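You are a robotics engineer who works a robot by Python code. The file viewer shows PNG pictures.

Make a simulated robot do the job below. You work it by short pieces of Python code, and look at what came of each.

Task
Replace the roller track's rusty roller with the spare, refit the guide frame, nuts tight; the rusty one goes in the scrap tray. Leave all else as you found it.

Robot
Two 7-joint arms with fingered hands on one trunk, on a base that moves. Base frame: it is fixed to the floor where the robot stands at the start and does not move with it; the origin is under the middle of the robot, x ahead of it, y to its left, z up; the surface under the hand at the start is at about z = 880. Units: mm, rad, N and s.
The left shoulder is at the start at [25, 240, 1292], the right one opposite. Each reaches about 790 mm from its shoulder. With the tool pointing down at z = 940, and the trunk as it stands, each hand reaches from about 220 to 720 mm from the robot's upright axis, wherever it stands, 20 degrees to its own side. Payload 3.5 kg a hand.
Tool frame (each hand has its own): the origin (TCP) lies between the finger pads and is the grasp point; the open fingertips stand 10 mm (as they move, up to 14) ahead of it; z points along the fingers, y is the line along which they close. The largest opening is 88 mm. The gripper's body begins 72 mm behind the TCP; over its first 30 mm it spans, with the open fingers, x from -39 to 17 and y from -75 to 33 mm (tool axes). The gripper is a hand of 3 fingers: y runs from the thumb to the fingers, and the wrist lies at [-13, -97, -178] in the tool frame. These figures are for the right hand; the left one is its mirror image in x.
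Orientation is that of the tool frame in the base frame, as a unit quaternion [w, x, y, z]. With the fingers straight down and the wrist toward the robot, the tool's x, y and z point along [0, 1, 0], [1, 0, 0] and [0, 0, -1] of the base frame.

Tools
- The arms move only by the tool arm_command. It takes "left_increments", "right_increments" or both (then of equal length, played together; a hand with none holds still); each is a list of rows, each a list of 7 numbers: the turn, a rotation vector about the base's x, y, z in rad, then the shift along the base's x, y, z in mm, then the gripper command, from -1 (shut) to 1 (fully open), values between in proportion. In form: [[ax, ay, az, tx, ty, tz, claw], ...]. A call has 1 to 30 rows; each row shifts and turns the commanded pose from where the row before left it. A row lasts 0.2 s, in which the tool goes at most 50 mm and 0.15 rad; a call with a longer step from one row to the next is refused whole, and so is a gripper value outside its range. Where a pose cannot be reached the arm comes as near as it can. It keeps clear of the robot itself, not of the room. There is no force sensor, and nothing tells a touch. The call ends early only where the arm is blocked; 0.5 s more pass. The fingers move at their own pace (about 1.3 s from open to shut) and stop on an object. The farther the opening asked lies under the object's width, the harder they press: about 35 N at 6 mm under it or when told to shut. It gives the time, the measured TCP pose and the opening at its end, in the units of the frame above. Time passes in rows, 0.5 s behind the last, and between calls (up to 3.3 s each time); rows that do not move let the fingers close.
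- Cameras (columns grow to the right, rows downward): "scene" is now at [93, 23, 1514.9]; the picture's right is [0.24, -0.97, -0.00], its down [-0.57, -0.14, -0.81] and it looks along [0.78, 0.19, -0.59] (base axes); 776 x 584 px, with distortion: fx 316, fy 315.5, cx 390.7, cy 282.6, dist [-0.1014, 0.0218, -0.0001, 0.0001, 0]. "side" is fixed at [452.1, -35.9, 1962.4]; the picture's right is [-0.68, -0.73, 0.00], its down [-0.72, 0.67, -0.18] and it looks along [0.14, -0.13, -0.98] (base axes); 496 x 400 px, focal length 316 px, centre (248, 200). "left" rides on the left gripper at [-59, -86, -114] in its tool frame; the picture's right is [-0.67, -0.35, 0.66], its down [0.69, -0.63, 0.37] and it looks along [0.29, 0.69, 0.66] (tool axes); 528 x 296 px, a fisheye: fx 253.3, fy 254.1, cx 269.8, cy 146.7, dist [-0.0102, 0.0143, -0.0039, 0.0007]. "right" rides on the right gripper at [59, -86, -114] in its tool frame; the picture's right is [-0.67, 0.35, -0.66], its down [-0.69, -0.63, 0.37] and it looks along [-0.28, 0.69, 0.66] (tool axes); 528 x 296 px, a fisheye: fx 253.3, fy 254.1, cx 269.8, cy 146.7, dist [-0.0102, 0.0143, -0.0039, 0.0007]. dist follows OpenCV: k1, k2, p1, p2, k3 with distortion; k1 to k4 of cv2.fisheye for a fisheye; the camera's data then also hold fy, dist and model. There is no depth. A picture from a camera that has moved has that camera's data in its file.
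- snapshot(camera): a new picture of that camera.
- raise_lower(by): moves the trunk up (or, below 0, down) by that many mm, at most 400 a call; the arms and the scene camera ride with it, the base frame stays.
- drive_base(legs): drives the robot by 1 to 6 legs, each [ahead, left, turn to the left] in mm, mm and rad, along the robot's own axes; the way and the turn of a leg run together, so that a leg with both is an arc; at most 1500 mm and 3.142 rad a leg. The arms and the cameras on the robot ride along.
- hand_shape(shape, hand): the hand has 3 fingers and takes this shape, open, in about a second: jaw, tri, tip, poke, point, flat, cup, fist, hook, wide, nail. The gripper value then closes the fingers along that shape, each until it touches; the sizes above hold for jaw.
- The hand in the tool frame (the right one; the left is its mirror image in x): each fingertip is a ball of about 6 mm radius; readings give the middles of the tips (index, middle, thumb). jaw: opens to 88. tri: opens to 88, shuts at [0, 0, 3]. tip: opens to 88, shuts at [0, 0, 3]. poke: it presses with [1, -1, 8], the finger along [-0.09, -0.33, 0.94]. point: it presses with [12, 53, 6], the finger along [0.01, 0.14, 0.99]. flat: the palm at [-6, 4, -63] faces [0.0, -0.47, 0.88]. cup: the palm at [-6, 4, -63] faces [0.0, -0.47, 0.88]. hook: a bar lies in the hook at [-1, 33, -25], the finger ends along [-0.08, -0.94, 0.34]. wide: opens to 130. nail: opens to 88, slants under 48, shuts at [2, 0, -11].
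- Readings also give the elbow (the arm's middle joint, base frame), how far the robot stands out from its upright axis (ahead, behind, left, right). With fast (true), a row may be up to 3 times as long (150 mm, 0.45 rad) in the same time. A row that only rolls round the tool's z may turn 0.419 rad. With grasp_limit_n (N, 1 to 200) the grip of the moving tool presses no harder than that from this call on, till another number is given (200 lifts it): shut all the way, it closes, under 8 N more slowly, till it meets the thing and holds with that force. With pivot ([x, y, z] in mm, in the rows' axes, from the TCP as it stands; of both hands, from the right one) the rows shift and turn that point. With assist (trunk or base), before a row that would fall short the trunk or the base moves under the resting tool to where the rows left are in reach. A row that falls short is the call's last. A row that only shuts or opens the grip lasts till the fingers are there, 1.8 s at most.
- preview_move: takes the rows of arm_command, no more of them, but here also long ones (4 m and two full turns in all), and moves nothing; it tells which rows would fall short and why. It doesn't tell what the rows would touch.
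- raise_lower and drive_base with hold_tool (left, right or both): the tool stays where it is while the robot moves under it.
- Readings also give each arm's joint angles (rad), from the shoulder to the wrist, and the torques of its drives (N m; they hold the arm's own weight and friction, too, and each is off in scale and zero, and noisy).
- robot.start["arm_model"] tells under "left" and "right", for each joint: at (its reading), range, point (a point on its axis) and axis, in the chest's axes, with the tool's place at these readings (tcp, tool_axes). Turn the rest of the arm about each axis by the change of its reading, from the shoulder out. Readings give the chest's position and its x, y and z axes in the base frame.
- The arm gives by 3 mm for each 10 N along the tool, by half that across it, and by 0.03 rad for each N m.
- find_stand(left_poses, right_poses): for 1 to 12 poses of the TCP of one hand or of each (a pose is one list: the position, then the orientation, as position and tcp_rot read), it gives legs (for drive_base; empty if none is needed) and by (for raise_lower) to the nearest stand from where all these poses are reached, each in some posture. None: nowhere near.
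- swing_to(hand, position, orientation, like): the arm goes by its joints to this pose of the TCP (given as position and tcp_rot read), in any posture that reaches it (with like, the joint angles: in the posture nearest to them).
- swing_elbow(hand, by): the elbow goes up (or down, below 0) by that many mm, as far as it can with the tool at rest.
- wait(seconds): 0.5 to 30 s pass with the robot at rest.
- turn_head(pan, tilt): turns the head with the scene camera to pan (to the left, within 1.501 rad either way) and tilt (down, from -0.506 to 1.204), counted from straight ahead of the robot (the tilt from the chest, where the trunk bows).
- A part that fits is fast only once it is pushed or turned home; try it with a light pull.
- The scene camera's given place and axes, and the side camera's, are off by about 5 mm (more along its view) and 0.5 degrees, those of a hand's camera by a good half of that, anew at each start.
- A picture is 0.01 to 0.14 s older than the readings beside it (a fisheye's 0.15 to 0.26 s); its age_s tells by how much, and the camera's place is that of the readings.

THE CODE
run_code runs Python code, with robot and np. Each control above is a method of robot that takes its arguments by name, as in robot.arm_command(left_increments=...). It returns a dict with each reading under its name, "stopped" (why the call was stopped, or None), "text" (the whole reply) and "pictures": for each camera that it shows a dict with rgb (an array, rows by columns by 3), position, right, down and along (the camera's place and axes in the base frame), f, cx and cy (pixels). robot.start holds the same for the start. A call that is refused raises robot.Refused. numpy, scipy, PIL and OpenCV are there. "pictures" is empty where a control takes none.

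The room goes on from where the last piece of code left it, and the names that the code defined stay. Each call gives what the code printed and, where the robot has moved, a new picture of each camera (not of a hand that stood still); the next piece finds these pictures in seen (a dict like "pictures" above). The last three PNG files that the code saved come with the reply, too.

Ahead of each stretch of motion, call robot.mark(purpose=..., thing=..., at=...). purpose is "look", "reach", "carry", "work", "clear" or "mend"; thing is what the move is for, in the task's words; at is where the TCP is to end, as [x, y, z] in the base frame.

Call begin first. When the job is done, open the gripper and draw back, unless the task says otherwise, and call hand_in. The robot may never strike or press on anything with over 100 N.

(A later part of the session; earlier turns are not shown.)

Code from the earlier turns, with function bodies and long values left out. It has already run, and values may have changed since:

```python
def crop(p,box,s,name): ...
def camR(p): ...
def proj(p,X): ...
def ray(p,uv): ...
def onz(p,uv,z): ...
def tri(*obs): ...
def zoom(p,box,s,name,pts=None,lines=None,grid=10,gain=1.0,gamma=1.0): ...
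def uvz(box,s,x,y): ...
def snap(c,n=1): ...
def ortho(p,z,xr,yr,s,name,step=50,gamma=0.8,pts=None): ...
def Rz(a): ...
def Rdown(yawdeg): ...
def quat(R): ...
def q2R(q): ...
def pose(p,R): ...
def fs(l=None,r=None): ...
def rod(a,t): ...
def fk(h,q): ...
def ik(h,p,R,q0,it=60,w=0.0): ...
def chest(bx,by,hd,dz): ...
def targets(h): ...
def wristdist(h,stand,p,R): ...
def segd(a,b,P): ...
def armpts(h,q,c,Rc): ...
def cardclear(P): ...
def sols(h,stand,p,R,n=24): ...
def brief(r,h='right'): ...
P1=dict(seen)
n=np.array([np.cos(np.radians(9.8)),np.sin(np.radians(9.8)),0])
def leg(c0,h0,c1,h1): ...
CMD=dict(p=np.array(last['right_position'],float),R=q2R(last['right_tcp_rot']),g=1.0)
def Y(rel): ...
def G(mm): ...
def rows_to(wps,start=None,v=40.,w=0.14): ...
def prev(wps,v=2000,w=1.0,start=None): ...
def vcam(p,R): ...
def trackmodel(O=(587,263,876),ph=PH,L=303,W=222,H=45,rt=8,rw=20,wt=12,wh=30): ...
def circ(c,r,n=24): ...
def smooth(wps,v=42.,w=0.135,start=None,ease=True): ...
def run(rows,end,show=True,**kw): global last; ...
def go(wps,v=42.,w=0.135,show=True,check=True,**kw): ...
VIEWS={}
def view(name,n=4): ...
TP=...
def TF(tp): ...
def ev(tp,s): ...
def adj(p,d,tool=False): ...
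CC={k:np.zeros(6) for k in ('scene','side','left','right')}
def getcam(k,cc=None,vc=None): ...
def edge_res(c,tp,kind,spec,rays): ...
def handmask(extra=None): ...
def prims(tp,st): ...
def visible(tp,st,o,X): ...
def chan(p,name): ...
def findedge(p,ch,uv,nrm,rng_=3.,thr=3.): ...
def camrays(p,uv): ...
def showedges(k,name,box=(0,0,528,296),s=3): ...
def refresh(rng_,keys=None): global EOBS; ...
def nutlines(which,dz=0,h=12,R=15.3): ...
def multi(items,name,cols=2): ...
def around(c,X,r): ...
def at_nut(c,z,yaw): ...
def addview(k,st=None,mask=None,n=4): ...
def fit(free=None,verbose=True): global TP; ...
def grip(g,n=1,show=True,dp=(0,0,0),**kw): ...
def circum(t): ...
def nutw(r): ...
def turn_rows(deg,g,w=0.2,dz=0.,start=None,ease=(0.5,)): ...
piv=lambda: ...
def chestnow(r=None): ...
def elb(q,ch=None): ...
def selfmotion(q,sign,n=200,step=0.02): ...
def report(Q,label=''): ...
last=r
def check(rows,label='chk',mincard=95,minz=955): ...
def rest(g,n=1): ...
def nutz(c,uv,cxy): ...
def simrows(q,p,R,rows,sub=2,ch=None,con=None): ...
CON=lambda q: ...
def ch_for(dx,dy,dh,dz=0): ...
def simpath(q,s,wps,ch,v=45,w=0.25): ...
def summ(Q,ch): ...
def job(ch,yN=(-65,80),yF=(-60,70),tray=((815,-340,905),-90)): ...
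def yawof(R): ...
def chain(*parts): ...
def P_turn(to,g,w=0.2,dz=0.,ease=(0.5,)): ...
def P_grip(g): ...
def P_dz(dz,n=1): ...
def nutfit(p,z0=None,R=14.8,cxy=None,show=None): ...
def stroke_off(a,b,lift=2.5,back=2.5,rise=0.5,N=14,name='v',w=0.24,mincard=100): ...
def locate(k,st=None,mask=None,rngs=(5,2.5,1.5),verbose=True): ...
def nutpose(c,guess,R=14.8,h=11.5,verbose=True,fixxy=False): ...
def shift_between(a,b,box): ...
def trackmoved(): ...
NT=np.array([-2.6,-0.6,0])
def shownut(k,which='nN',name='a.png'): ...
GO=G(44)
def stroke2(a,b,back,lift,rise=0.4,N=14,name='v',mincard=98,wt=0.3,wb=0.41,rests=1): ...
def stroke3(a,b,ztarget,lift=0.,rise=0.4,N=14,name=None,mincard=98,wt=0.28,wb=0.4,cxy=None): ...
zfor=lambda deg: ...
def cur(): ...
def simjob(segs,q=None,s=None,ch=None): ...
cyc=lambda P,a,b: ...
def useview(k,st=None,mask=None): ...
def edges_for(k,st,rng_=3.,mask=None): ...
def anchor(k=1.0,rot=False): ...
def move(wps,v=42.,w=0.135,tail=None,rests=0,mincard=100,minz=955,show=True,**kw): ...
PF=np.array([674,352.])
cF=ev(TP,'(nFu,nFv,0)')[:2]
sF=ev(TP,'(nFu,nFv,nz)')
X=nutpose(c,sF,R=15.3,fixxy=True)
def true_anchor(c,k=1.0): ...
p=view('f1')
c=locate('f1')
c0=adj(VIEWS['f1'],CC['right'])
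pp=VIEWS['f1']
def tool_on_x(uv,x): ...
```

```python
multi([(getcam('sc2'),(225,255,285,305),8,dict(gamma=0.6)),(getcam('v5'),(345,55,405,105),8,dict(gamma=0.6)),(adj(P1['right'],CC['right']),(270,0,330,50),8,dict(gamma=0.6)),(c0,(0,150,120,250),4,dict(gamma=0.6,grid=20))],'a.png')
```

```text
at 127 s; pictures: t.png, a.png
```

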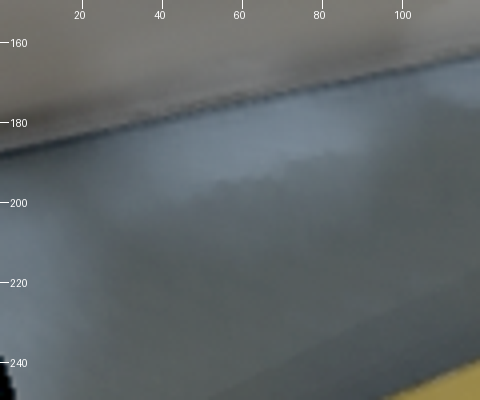

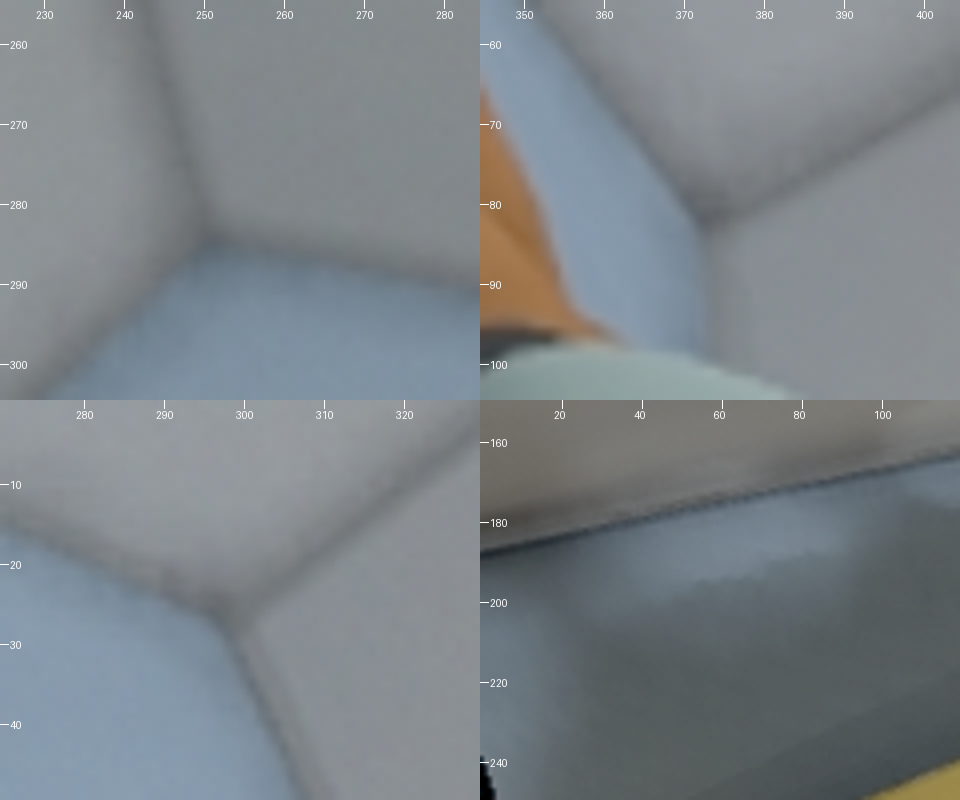

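```python
GO=G(41)
robot.mark(purpose='work',thing='far nut',at=[830,142,949])
rows,end=chain(P_dz(0.5),P_grip(-1),P_turn(62,-1,0.2,dz=0.4,ease=(0.35,0.6)),P_grip(-1))
check(rows,mincard=105);print(robot.preview_move(right_increments=rows)['text'])
r=run(rows,end,pivot=piv(),grasp_limit_n=24);print(nutw(r));totF=124
p=view('f2');shownut('f2','nF')
```

```text
chk card 151 elbow zmin 1069 elbow0 [ 524.   45. 1085.] elbow1 [ 575.  -95. 1132.] limit margin j6 0.77
every row is in reach
right fingertips at the last pose, as now bent (base frame): [[833.0, 172.0, 947.0], [847.0, 169.0, 946.0], [825.0, 116.0, 947.0]]
t 131.5 stopped None pos [827.2, 143.3, 951.3] gap 21.8
 yaw(rel) 62.15 z axis [-0.004  0.004 -1.   ] elbow [571.7, -102.3, 1132.9]
 q [-0.314, 0.915, 0.859, 1.079, 1.669, -1.36, -0.421] tau [0.07, 13.74, 4.06, 3.16, 0.36, 0.23, 0.04]
 tips [[5.7, 16.7, 2.3], [-9.0, 19.3, 4.2], [0.3, -17.4, 2.3]] base [76.6, -73.1, 1.604] chest [80.3, -94.6, 1291.1]
 cmd [828.339 142.949 949.2  ] err [-1.139  0.351  2.1  ] [0.255 0.2   0.146]
(array([831.943, 143.058, 948.349]), array([-4.68 ,  0.866]), np.float64(18.933071976251654))
f2 edges 14 cost 50.3 tcp by track minus reading [ 0.369 -1.171  0.969] rot [-0.153 -0.067 -0.06 ]
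   nut rise -0.05  tcp z by track 952.3
at 132 s; pictures: scene, right, side, a.png
```

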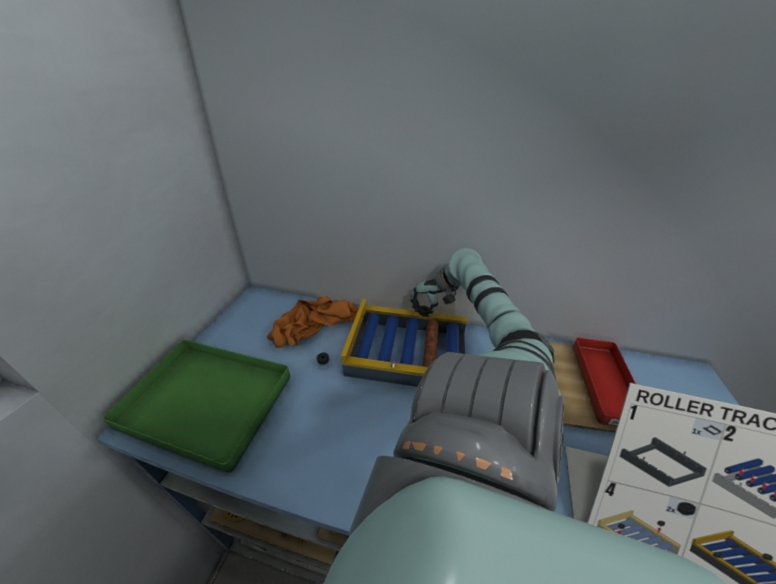

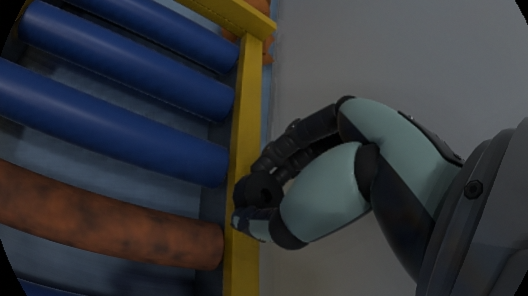

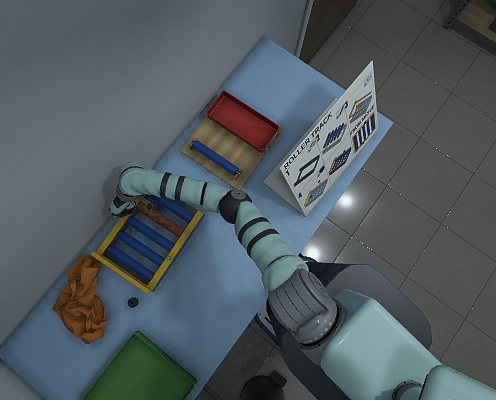

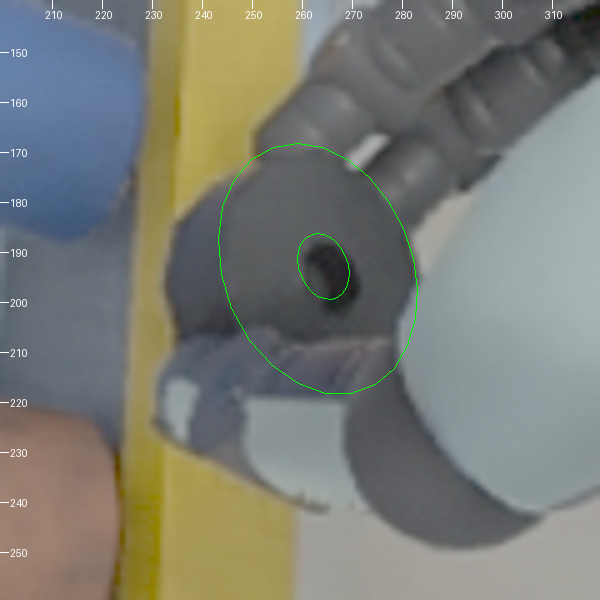

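```python
def measure(k,which,R=15.3,save=None):
    view(k,3);c=locate(k,verbose=False);s=ev(TP,f'({which}u,{which}v,nz)')
    X=nutpose(c,s+[0,0,GUESS[0]],R=R,fixxy=True);t=VIEWS[k]['R'].T@(X-c['tcp_t'])
    if save: zoom(c,(200,140,320,260),5,save,gamma=0.4,lines=[circ(X,R),circ(X,4)])
    return X[2]-s[2],t,c
def line(r): return 't %.0f err %s yaw %.1f gap %.1f elbow %s tau567 %s'%(r['time_s'],(np.array(r['right_position'])-CMD['p']).round(1),yawof(q2R(r['right_tcp_rot'])),r['right_finger_gap'],np.round(r['right_elbow']),r['right_joint torques'][4:])
def P_shift(d): return lambda s:([[0,0,0,*[float(x) for x in d],s['g']]],dict(s,p=s['p']+np.array(d)))
def correction(t,want=np.array([-2.8,-0.6,-4.0]),k=0.8,dead=0.9):
    d=CMD['R']@(t-want)*k
    return d if np.linalg.norm(d)>dead else np.zeros(3)
GUESS=[0.4]
rows,end=chain(P_grip(GO),P_turn(-62,GO,0.34),P_grip(GO));check(rows,mincard=105)
r=run(rows,end,show=False,pivot=piv());print(line(r));z,t,c=measure('f3','nF',save='a.png');print(totF,'rise',round(z,2),'nut in tool',t)
def cycle(a,b,t,dzs,N=14,mincard=105,wt=0.27,wb=0.36):
    d=correction(t);parts=[P_shift(d)] if d.any() else []
    rows,end=chain(*parts,P_grip(-1),P_turn(b,-1,wt,dz=dzs),P_grip(GO),P_turn(a,GO,wb),P_grip(GO))
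    check(rows,mincard=mincard);r=run(rows,end,show=False,pivot=piv(),grasp_limit_n=N);print('   corr',d.round(1),line(r));return r
for i in range(2):
    cycle(-62,62,t,0.43);totF+=124;GUESS[0]=1.25*totF/360
    z,t,c=measure(f'f4{i}','nF',save='b.png');print(totF,'rise',round(z,2),'expected',round(GUESS[0],2),'nut in tool',t)
```

```text
chk card 138 elbow zmin 1077 elbow0 [ 572. -105. 1132.] elbow1 [ 530.   28. 1085.] limit margin j6 0.70
t 135 err [-1.7  1.5  0. ] yaw -61.7 gap 41.2 elbow [ 529.   38. 1085.] tau567 [-0.26, -0.03, -0.05]
124 rise 0.83 nut in tool [-0.89   1.623 -4.043]
chk card 138 elbow zmin 1074 elbow0 [ 529.   38. 1088.] elbow1 [ 541.   22. 1095.] limit margin j6 0.71
   corr [ 2.3 -0.3  0. ] t 141 err [-1.6  0.1  0.6] yaw -61.6 gap 39.1 elbow [ 532.   30. 1091.] tau567 [-0.25, -0.09, -0.05]
248 rise -0.13 expected 0.86 nut in tool [-2.966 -4.205 -3.688]
chk card 132 elbow zmin 1079 elbow0 [ 533.   30. 1089.] elbow1 [ 548.   11. 1100.] limit margin j6 0.68
   corr [-2.   2.  -0.2] t 147 err [-1.9  0.6  0.7] yaw -61.4 gap 40.7 elbow [ 535.   22. 1094.] tau567 [-0.35, -0.05, 0.0]
372 rise 0.93 expected 1.29 nut in tool [-2.297  1.452 -4.152]
at 147 s; pictures: scene, right, side, a.png, b.png
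```

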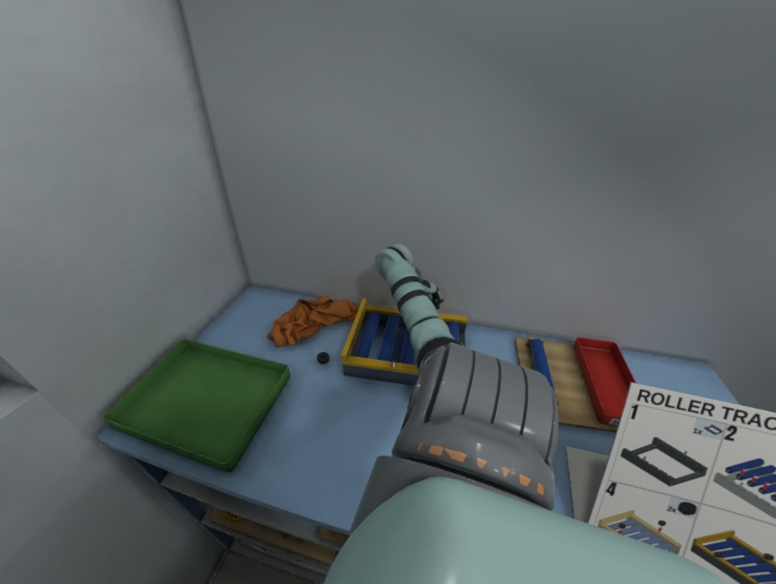

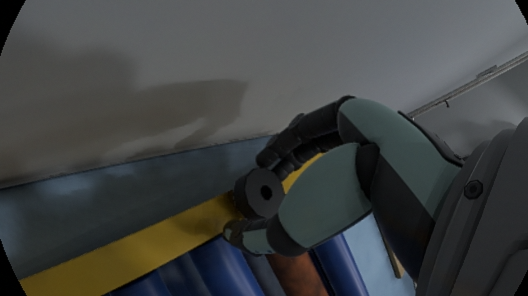

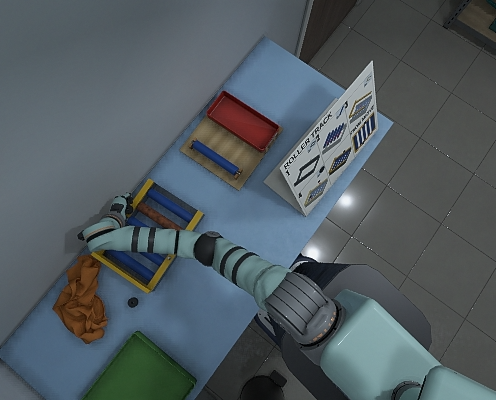

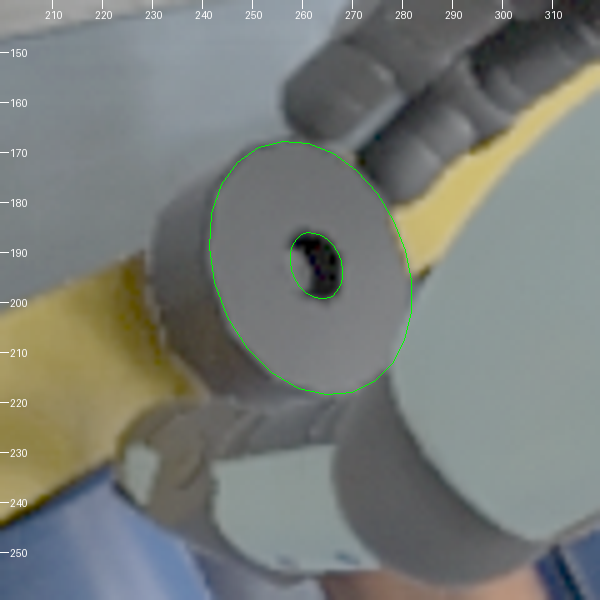

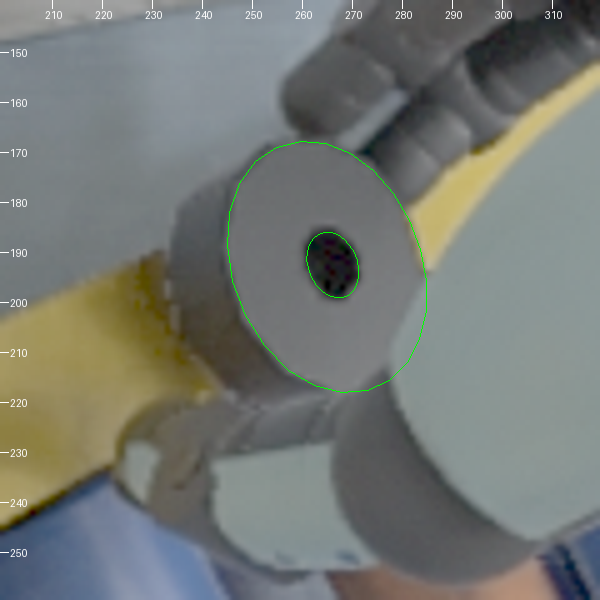

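```python
def cycle(a,b,dzs,dzb=0.,N=14,mincard=105,wt=0.27,wb=0.36,d=None):
    parts=[P_shift(d)] if d is not None else []
    rows,end=chain(*parts,P_grip(-1),P_turn(b,-1,wt,dz=dzs),P_grip(GO),P_turn(a,GO,wb,dz=dzb),P_grip(GO))
    check(rows,mincard=mincard);r=run(rows,end,show=False,pivot=piv(),grasp_limit_n=N);print('   ',line(r),r['right_joint angles']);return r
for i in range(4):
    cycle(-62,62,0.43);totF+=124;GUESS[0]=1.25*totF/360
    z,t,c=measure(f'f5{i}','nF',save='b.png');print(totF,'rise',round(z,2),'expected',round(GUESS[0],2),'nut in tool',t)
    if np.abs(t-[-2.8,-0.6,-4]).max()>3.5: break
```

```text
chk card 131 elbow zmin 1085 elbow0 [ 540.   21. 1092.] elbow1 [ 557.    2. 1106.] limit margin j1 0.67
    t 153 err [-2.2  0.4 -0.1] yaw -61.4 gap 41.2 elbow [ 547.   12. 1100.] tau567 [-0.36, -0.09, -0.03] [0.129, 0.812, 0.726, 1.107, 0.611, -2.178, 2.258]
496 rise 1.34 expected 1.72 nut in tool [-3.284  0.941 -5.838]
chk card 129 elbow zmin 1096 elbow0 [ 547.   12. 1100.] elbow1 [ 566.   -9. 1119.] limit margin j7 0.60
    t 160 err [-1.8  0.6 -0.3] yaw -61.5 gap 41.1 elbow [ 553.    4. 1107.] tau567 [-0.28, -0.21, -0.02] [0.091, 0.853, 0.653, 1.101, 0.714, -2.185, 2.323]
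620 rise 1.72 expected 2.15 nut in tool [-2.149 -0.452 -6.092]
chk card 127 elbow zmin 1105 elbow0 [ 555.    3. 1107.] elbow1 [ 576.  -17. 1132.] limit margin j7 0.53
    t 166 err [-1.9  0.1 -1.1] yaw -61.2 gap 41.6 elbow [ 563.   -5. 1117.] tau567 [-0.31, -0.14, -0.04] [0.052, 0.902, 0.576, 1.1, 0.824, -2.187, 2.382]
744 rise 2.25 expected 2.58 nut in tool [-3.127  0.584 -6.286]
chk card 128 elbow zmin 1115 elbow0 [ 563.   -7. 1116.] elbow1 [ 585.  -24. 1147.] limit margin j7 0.48
    t 172 err [-2.4  0.3 -1.6] yaw -61.4 gap 40.6 elbow [ 570.  -13. 1126.] tau567 [-0.34, -0.13, -0.06] [0.005, 0.965, 0.476, 1.108, 0.953, -2.173, 2.457]
868 rise 2.62 expected 3.01 nut in tool [-2.504  0.696 -4.732]
at 172 s; pictures: scene, side, b.png
```

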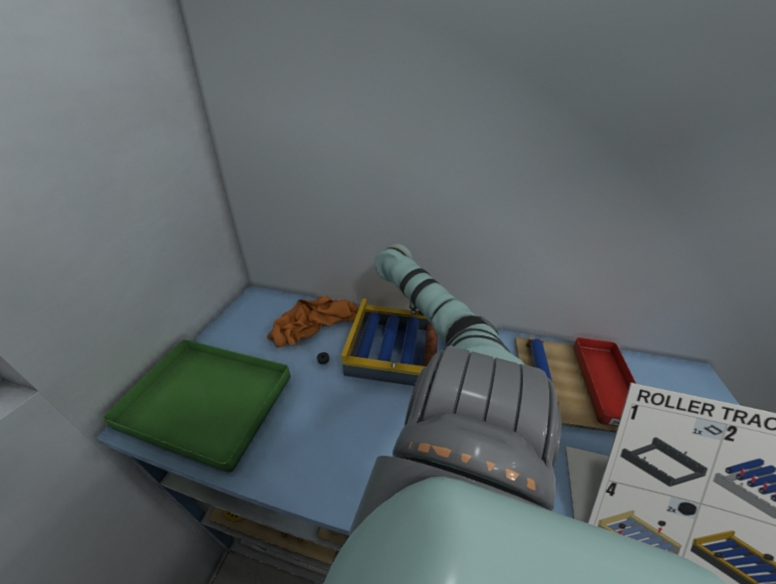

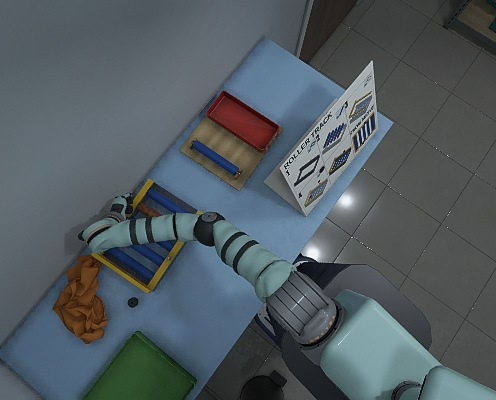

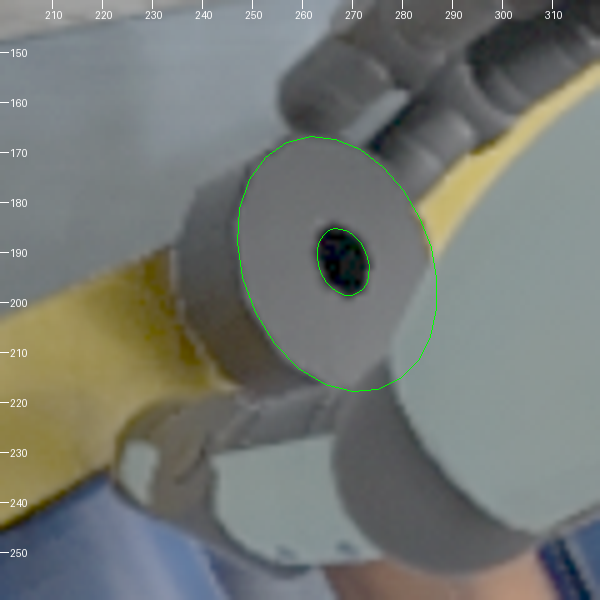

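```python
for i in range(4):
    cycle(-62,62,0.43,dzb=1.0 if i==0 else 0.15);totF+=124;GUESS[0]=1.25*totF/360-0.4
    z,t,c=measure(f'f6{i}','nF',save='b.png');print(totF,'rise',round(z,2),'expected',round(GUESS[0],2),'nut in tool',t)
    if np.abs(t-[-2.8,-0.6,-4]).max()>3.5 or last['right_joint angles'][6]>2.75: break
```

```text
chk card 131 elbow zmin 1129 elbow0 [ 573.  -18. 1129.] elbow1 [ 595.  -31. 1168.] limit margin j7 0.42
    t 179 err [-1.7  0.5 -1.9] yaw -61.2 gap 40.8 elbow [ 584.  -24. 1147.] tau567 [-0.31, -0.16, -0.04] [-0.042, 1.058, 0.342, 1.107, 1.1, -2.131, 2.534]
992 rise 3.26 expected 3.04 nut in tool [-4.392  0.482 -5.488]
chk card 139 elbow zmin 1149 elbow0 [ 586.  -26. 1150.] elbow1 [ 605.  -32. 1191.] limit margin j7 0.38
    t 185 err [-0.6 -0.  -3.2] yaw -61.2 gap 40.7 elbow [ 594.  -33. 1166.] tau567 [-0.33, -0.19, 0.0] [-0.065, 1.133, 0.23, 1.094, 1.208, -2.077, 2.571]
1116 rise 4.51 expected 3.48 nut in tool [-3.738 -0.048 -7.04 ]
chk card 151 elbow zmin 1166 elbow0 [ 595.  -27. 1167.] elbow1 [ 609.  -28. 1206.] limit margin j7 0.37
    t 191 err [-1.   0.2 -3.5] yaw -61.6 gap 40.6 elbow [ 601.  -28. 1184.] tau567 [-0.33, -0.18, -0.04] [-0.082, 1.22, 0.096, 1.093, 1.323, -2.009, 2.615]
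1240 rise 4.43 expected 3.91 nut in tool [-3.57  0.26 -6.94]
chk card 156 elbow zmin 1186 elbow0 [ 604.  -29. 1186.] elbow1 [ 615.  -24. 1221.] limit margin j1 0.34
    t 197 err [-0.7  0.3 -4.6] yaw -61.2 gap 41.5 elbow [ 603.  -30. 1192.] tau567 [-0.27, -0.27, -0.02] [-0.087, 1.232, 0.068, 1.091, 1.335, -1.977, 2.609]
1364 rise 5.5 expected 4.34 nut in tool [-3.626 -0.42  -5.92 ]
at 197 s; pictures: scene, side, b.png
```

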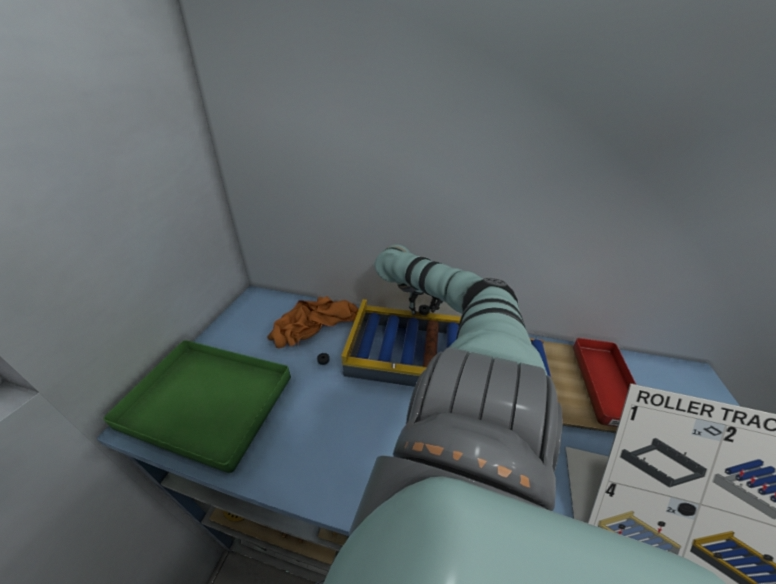

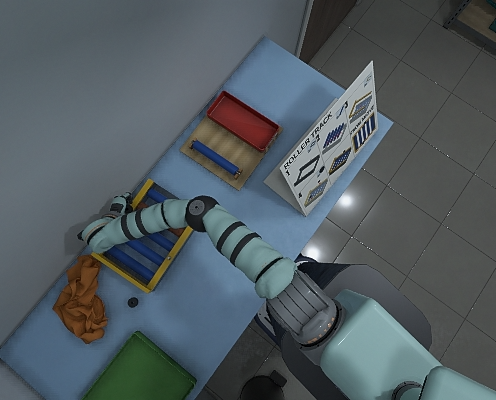

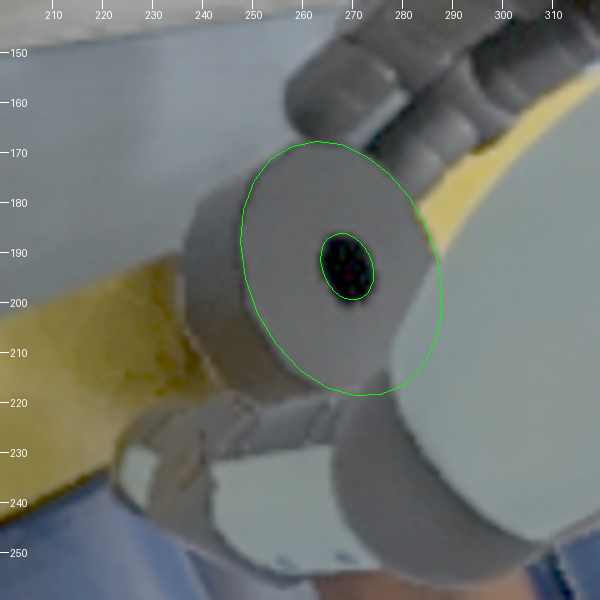

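```python
anchor(0.9)
rows,end=chain(P_dz(2),P_grip(-1),P_turn(62,-1,0.25,dz=0.4),P_dz(6,2),P_grip(-1),P_grip(-1))
check(rows,mincard=105);r=run(rows,end,pivot=piv(),grasp_limit_n=14);totF+=124
p=view('f7');shownut('f7','nF')
```

```text
chk card 157 elbow zmin 1191 elbow0 [ 606.  -31. 1191.] elbow1 [ 602. -123. 1204.] limit margin j7 0.39
t 201.4 stopped None pos [825.7, 142.8, 954.3] gap 24.3
 yaw(rel) 62.73 z axis [ 0.  0. -1.] elbow [597.8, -127.7, 1201.3]
 q [-0.565, 1.168, 0.494, 1.084, 2.065, -0.981, -0.525] tau [0.7, 17.7, 10.35, 0.92, 0.6, 1.83, -0.05]
 tips [[4.5, 15.9, 3.0], [-9.0, 18.3, 2.9], [2.5, -18.2, 1.9]] base [76.6, -73.1, 1.604] chest [81.2, -93.1, 1289.5]
 cmd [827.963 144.964 958.964] err [-2.263 -2.164 -4.664] [0.    0.    0.729]
f7 edges 13 cost 51.0 tcp by track minus reading [ 0.251 -0.582  0.522] rot [-0.294 -0.043 -0.252]
   nut rise 4.18  tcp z by track 954.8
at 201 s; pictures: scene, right, side, a.png
```

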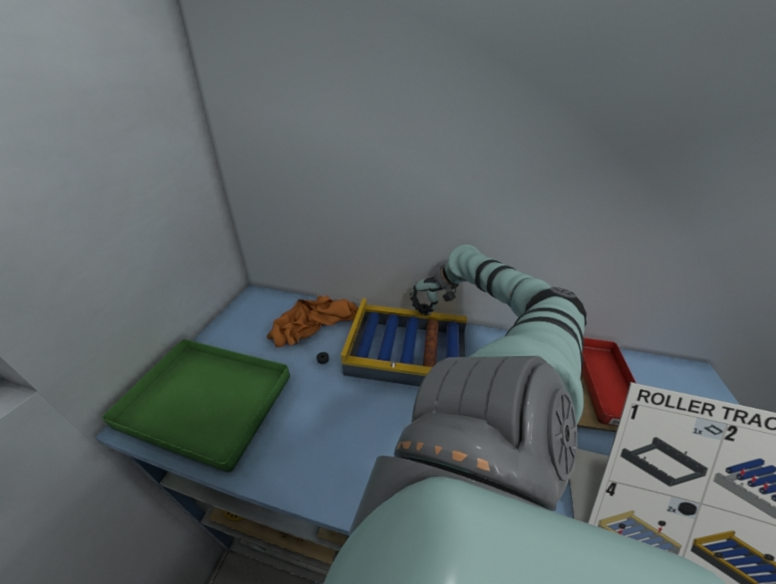

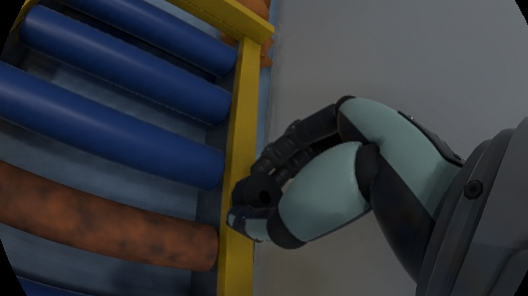

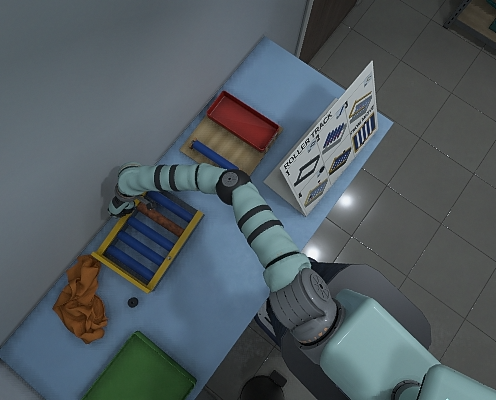

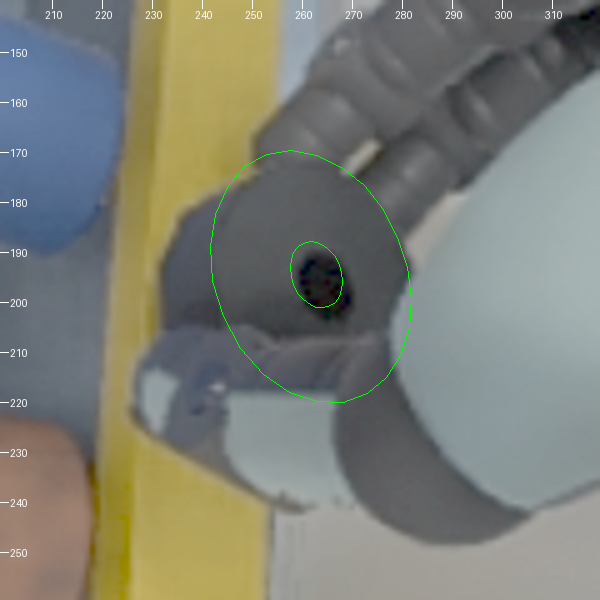

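```python
rows,end=chain(P_dz(-5.5),P_grip(GO),P_turn(-62,GO,0.36),P_grip(-1),P_turn(62,-1,0.27,dz=0.4),P_dz(5,2),P_grip(-1),P_grip(-1))
check(rows,mincard=105);r=run(rows,end,pivot=piv(),grasp_limit_n=14);totF+=124
p=view('f8');shownut('f8','nF')
```

```text
chk card 152 elbow zmin 1198 elbow0 [ 600. -127. 1198.] elbow1 [ 606. -128. 1217.] limit margin j1 0.28
t 208.5 stopped None pos [827.1, 144.5, 958.6] gap 23.9
 yaw(rel) 62.37 z axis [-0.001  0.006 -1.   ] elbow [596.3, -129.1, 1205.5]
 q [-0.564, 1.176, 0.476, 1.072, 2.084, -0.965, -0.538] tau [0.02, 14.71, 6.78, 0.58, 0.49, 0.89, -0.02]
 tips [[6.8, 16.0, 2.4], [-10.3, 17.9, 3.4], [0.4, -18.5, 2.3]] base [76.6, -73.1, 1.604] chest [79.9, -95.5, 1292.1]
 cmd [827.963 144.964 958.864] err [-0.863 -0.464 -0.264] [0.355 0.073 0.374]
f8 edges 14 cost 52.0 tcp by track minus reading [ 0.063 -0.894 -0.814] rot [-0.14   0.038 -0.144]
   nut rise 8.85  tcp z by track 957.8
at 209 s; pictures: scene, side, a.png
```

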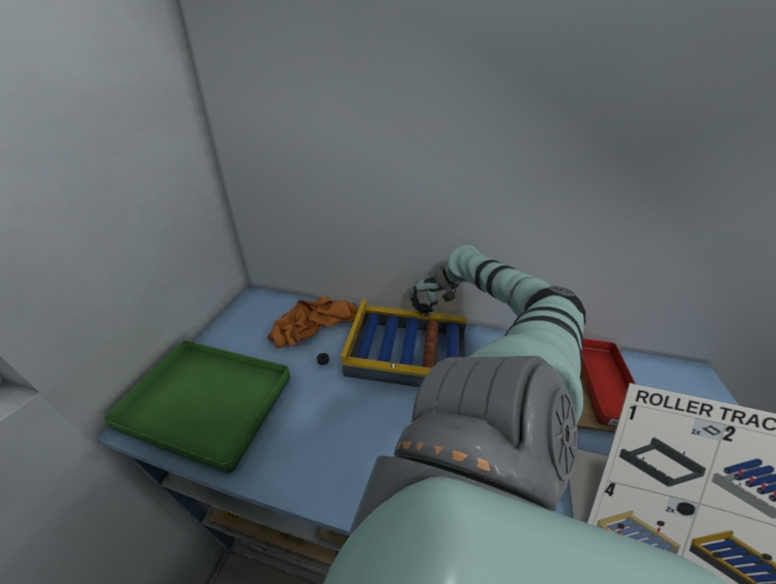

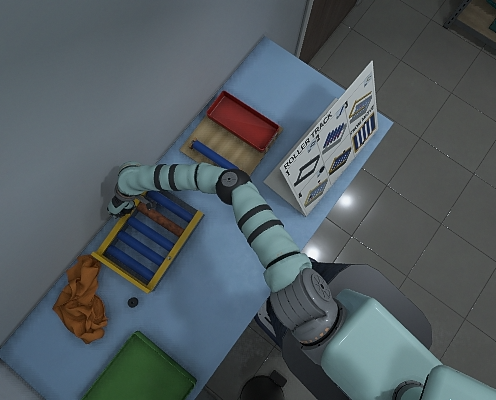

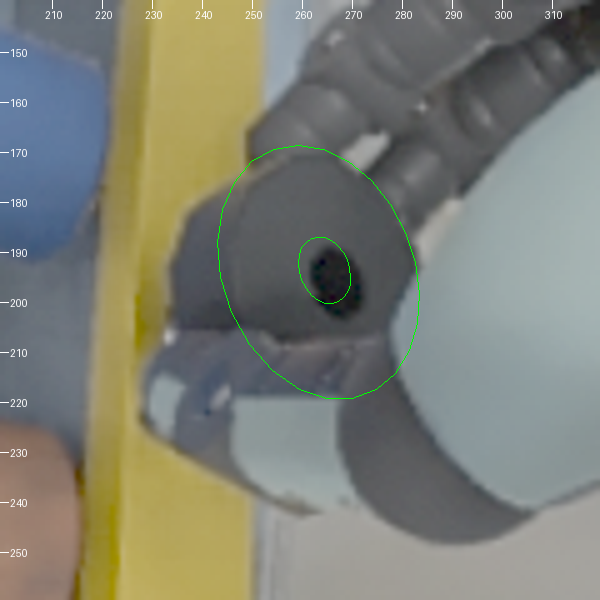

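```python
FG=ev(TP,'(wt/2,W/2,H+wh)');print('wall top middle',FG)
av=np.array([np.cos(np.radians(TP['ph'])),np.sin(np.radians(TP['ph'])),0]);bv=np.array([av[1],-av[0],0])
q_,s_=simjob([('park',[((827,144,990),None,0),((*PF,990),Y(10),0),((*PF,893),None,0),((*PF,975),None,0)])])
G0=np.r_[FG[:2],945];PK=G0-272*av+[0,0,-44]
up=lambda p,d:np.array(p)+[0,0,d]
def framejob(q,s):
    return simjob([('toframe',[(up(G0,35),Y(90),0),(G0,None,0)]),('carry',[(up(G0,32),None,0),(up(PK,76),None,0),(PK,None,0),(up(PK,45),None,0)]),
      ('torusty',[((620,230,1000),Y(20),0),((740,90,975),Y(-90),0),((740,90,915),None,0)]),
      ('tray',[((740,90,975),None,0),((818,-345,975),None,0),((818,-345,905),None,0),((818,-345,965),None,0)]),
      ('spare',[((785,-190,965),None,0),((785,-190,910),None,0),((785,-190,975),None,0),((740,90,975),None,0),((740,90,915),None,0),((740,90,975),None,0)]),
      ('frame2',[((620,230,1000),Y(20),0),(up(PK,50),Y(90),0),(PK,None,0),(up(PK,76),None,0),(up(G0,32),None,0),(G0,None,0)])],q,s)
SM=selfmotion(q_,-1)
for i in range(0,min(len(SM),141),28):
    print(i,elb(SM[i])[3].round());framejob(SM[i],s_)
```

```text
wall top middle [692.141 284.317 956.551]
   park card 159 z 1170 j1 0.35 end elbow [ 606.   18. 1218.] [ 0.19  1.33 -0.37  1.55  1.11 -1.47  1.9 ]
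0 [ 606.   18. 1218.]
   toframe card 237 z 1228 j5 0.57 end elbow [ 616.  -51. 1229.] [-0.22  1.38 -0.1   1.27  2.24 -0.83 -0.69]
   carry card 243 z 1254 j5 -0.54 end elbow [ 523.  129. 1406.] [-1.22  2.55  0.09  2.26  2.27  0.83 -0.65]
   torusty card 337 z 1330 j5 -2.18 end elbow [ 577.   79. 1330.] [-1.82  2.35  0.48  1.22  5.04  1.12 -0.86]
   tray card 11 z 1120 j5 -2.07 end elbow [ 495. -256. 1145.] [-0.79  0.6   1.35  1.14  2.83  1.83 -2.32]
   spare card 21 z 1104 j6 0.03 end elbow [ 600.  -88. 1182.] [-0.34  1.16  0.33  1.48  2.72  2.84 -1.88]
   frame2 card 119 z 1056 j7 -1.37 end elbow [ 572.  -49. 1124.] [-0.12  0.95  0.45  1.28  4.11  1.38 -4.37]
28 [ 579.   11. 1147.]
   toframe card 210 z 1156 j1 0.86 end elbow [ 598.  -59. 1174.] [-0.2   1.15  0.21  1.27  1.95 -1.1  -0.52]
   carry card 131 z 1140 j4 0.14 end elbow [ 584. -134. 1167.] [-0.51  1.08  0.03  2.31  1.   -1.    0.61]
   torusty card 114 z 1095 j7 -0.29 end elbow [ 619.   -3. 1300.] [ 0.24  1.67 -1.1   1.39  2.06 -1.56  3.23]
   tray card 153 z 1280 j5 -0.29 end elbow [ 613. -126. 1334.] [-1.06  1.66 -0.97  1.13  2.84 -0.45  1.62]
   spare card 193 z 1328 j1 -0.56 end elbow [ 553.  102. 1385.] [-1.35  2.44 -0.11  1.4   2.74 -1.03  2.72]
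   frame2 card 253 z 1253 j1 -0.34 end elbow [ 620.  -41. 1253.] [-0.19  1.48 -0.27  1.27 -1.09  0.72  1.96]
56 [ 528.   26. 1085.]
   toframe card 205 z 1090 j4 0.90 end elbow [ 574.  -51. 1128.] [-0.12  0.96  0.44  1.28  1.77 -1.36 -0.45]
   carry card 115 z 1074 j4 0.14 end elbow [ 521. -155. 1090.] [-0.47  0.72  0.18  2.31  1.13 -1.31  0.38]
   torusty card 113 z 1021 j6 0.04 end elbow [ 464.   31. 1038.] [ 0.22  0.43  1.07  1.39  0.44 -2.62  2.71]
   tray card 15 z 1035 j6 0.04 end elbow [ 495. -249. 1136.] [-0.75  0.59  1.4   1.14  0.78 -1.84  1.94]
   spare card 36 z 1034 j6 0.02 end elbow [ 464.   60. 1048.] [ 0.32  0.45  1.17  1.52  0.44 -2.84  2.69]
   frame2 card 111 z 1022 j6 0.03 end elbow [ 586.  -57. 1148.] [-0.17  1.05  0.33  1.28  1.85 -1.24 -0.48]
84 [ 468.   60. 1050.]
   toframe card 238 z 1049 j4 0.89 end elbow [ 542.  -24. 1088.] [ 0.    0.77  0.68  1.29  1.6  -1.64 -0.42]
   carry card 145 z 1020 j4 0.13 end elbow [ 433. -143. 1026.] [-0.37  0.35  0.35  2.32  1.21 -1.66  0.2 ]
   torusty card 148 z 1006 j4 0.19 end elbow [ 442.   73. 1042.] [ 0.37  0.37  1.28  1.4  -0.02 -2.36  2.37]
   tray card 56 z 1033 j6 0.35 end elbow [ 503. -203. 1102.] [-0.53  0.59  1.7   1.14  0.45 -1.85  1.7 ]
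   spare card 82 z 1032 j6 0.33 end elbow [ 449.   92. 1055.] [ 0.44  0.4   1.29  1.52  0.   -2.54  2.34]
   frame2 card 138 z 1007 j4 0.13 end elbow [ 546.  -27. 1092.] [-0.01  0.79  0.65  1.29  1.62 -1.61 -0.42]
112 [ 411.  102. 1044.]
   toframe card 289 z 1036 j2 0.72 end elbow [ 503.   26. 1062.] [ 0.2   0.59  0.97  1.3   1.41 -1.95 -0.44]
   carry card 204 z 991 j4 0.12 end elbow [ 358. -110.  998.] [-0.25  0.08  0.52  2.32  1.24 -1.93  0.08]
   torusty card 208 z 993 j4 0.18 end elbow [ 431.  100. 1051.] [ 0.48  0.34  1.42  1.4  -0.28 -2.18  2.18]
   tray card 84 z 1038 j6 0.54 end elbow [ 514. -170. 1090.] [-0.39  0.62  1.89  1.14  0.22 -1.8   1.53]
   spare card 112 z 1029 j6 0.53 end elbow [ 437.  119. 1065.] [ 0.55  0.38  1.41  1.52 -0.28 -2.33  2.12]
   frame2 card 203 z 993 j4 0.12 end elbow [ 511.   14. 1066.] [ 0.15  0.63  0.9   1.29  1.46 -1.88 -0.43]
140 [ 365.  148. 1061.]
   toframe card 341 z 1049 j6 0.50 end elbow [ 466.   94. 1066.] [ 0.45  0.47  1.31  1.3   1.15 -2.2  -0.55]
   carry card 204 z 990 j6 0.05 end elbow [ 358. -110.  998.] [-0.25  0.08  0.52  2.32  1.24 -1.93  0.08]
   torusty card 208 z 993 j4 0.18 end elbow [ 431.  100. 1051.] [ 0.48  0.34  1.42  1.4  -0.28 -2.18  2.18]
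   tray card 84 z 1038 j6 0.54 end elbow [ 514. -170. 1090.] [-0.39  0.62  1.89  1.14  0.22 -1.8   1.53]
   spare card 112 z 1029 j6 0.53 end elbow [ 437.  119. 1065.] [ 0.55  0.38  1.41  1.52 -0.28 -2.33  2.12]
   frame2 card 203 z 993 j4 0.12 end elbow [ 511.   14. 1066.] [ 0.15  0.63  0.9   1.29  1.46 -1.88 -0.43]
at 209 s; pictures: none, as the robot has not moved
```

```python
anchor(0.7)
robot.mark(purpose='carry',thing='far nut',at=[674,352,893])
p0=CMD['p'].copy()
rows,end=rows_to([(p0+[0,0,6],None,None,3.),(p0+[0,0,18],None,None,6.)])
r2,end=smooth([(p0+[-8,8,33],None,None),((715,300,992),Y(22),None),((676,349,965),Y(10),None),((*PF,903),None,None)],start=end);rows+=r2
r2,end=rows_to([((*PF,893.5),None,None,4.8)],start=end);rows+=r2+rest(-1)
check(rows);print(robot.preview_move(right_increments=rows)['text'])
r=run(rows,end);p=view('f_down');zoom(adj(p,CC['right']),(170,120,330,270),5,'a.png',gamma=0.5)
```

```text
chk card 156 elbow zmin 1163 elbow0 [ 601. -130. 1208.] elbow1 [ 585.   24. 1164.] limit margin j1 0.38
every row is in reach
right fingertips at the last pose, as now bent (base frame): [[685.0, 365.0, 890.0], [694.0, 351.0, 890.0], [656.0, 346.0, 891.0]]
t 212.4 stopped None pos [673.5, 353.2, 893.5] gap 22.5
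 yaw(rel) 10.86 z axis [-0.002 -0.003 -1.   ] elbow [585.3, 23.3, 1166.8]
 q [0.188, 1.154, -0.407, 1.388, 0.899, -1.328, 1.831] tau [6.56, 12.33, 5.76, 1.19, -0.26, 0.01, 0.05]
 tips [[5.4, 15.7, 2.2], [-8.6, 19.6, 3.9], [0.7, -18.1, 2.1]] base [76.6, -73.0, 1.604] chest [78.9, -93.6, 1289.8]
 cmd [674.  352.  893.5] err [-0.5  1.2  0. ] [-0.193  0.124  0.863]
at 212 s; pictures: scene, right, side, a.png
```

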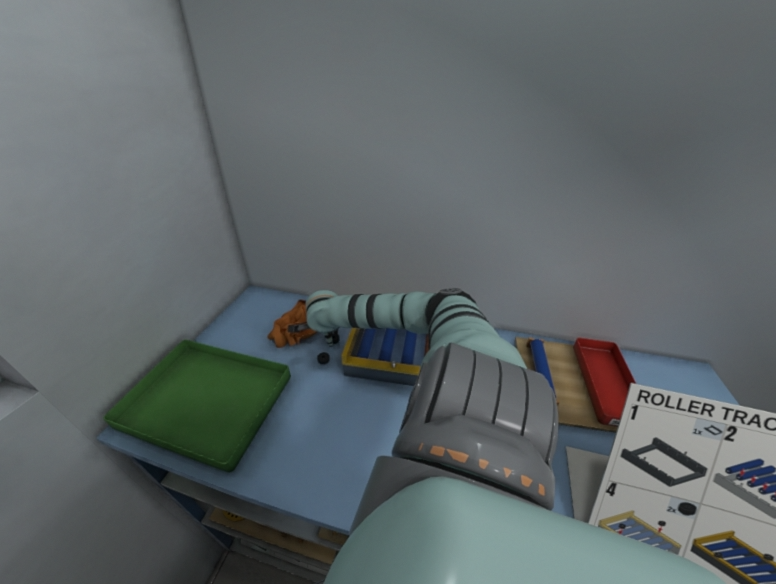

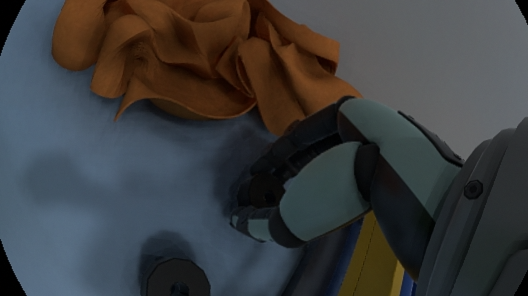

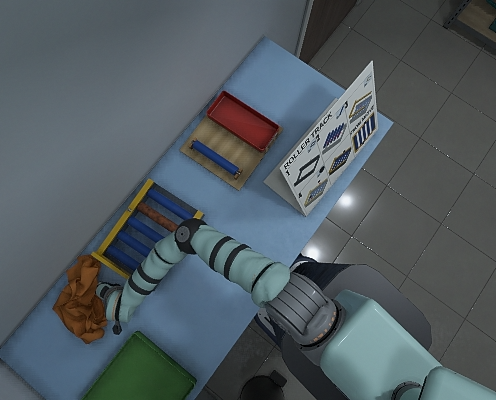

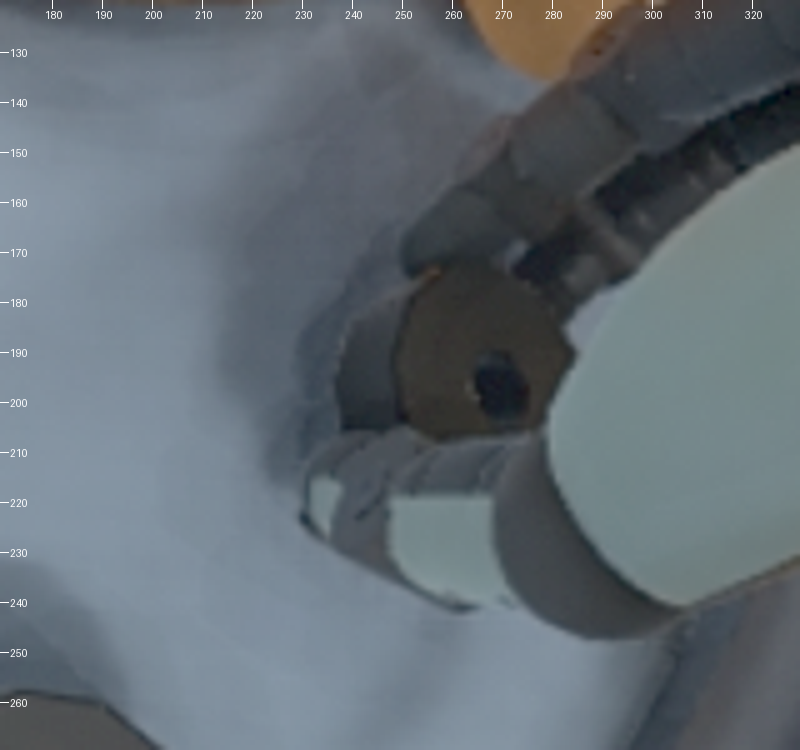

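```python
robot.mark(purpose='clear',thing='far nut',at=[674,352,893])
rows,end=chain(P_dz(-1),P_grip(G(46)));r=run(rows,end);p=view('f_rel')
def nut_on_table(k,z=898.7,guess=None):
    p=VIEWS[k];c=adj(p,CC['right']);g=np.r_[(p['tcp']+p['R']@NT)[:2] if guess is None else guess,z]
    return c,g
c=adj(p,CC['right']);cn=adj(VIEWS['n_rel'],CC['right'])
XN=onz(cn,(261.7,194),898.7);print('near nut at',XN, 'seen now at',onz(c,(179,289),898.7))
multi([(c,(215,155,305,245),8,dict(gamma=0.5)),(c,(130,215,220,296),8,dict(gamma=0.5,lines=[circ(XN,15.3)]))],'a.png')
```

```text
t 213.9 stopped None pos [673.1, 352.0, 891.3] gap 44.0
 yaw(rel) 10.86 z axis [-0.002 -0.003 -1.   ] elbow [584.5, 25.9, 1163.9]
 q [0.188, 1.15, -0.408, 1.379, 0.894, -1.321, 1.826] tau [7.16, 12.23, 5.85, 0.83, -0.26, 0.02, 0.0]
 tips [[5.3, 28.0, 3.3], [-9.5, 29.0, 3.0], [0.4, -29.0, 3.0]] base [76.6, -73.1, 1.604] chest [78.9, -93.6, 1289.8]
 cmd [674.  352.  892.5] err [-0.9  0.  -1.2] [-0.193  0.124  0.863]
near nut at [603.97  333.267 898.7  ] seen now at [604.057 334.94  898.7  ]
at 214 s; pictures: scene, right, side, t.png, a.png
```

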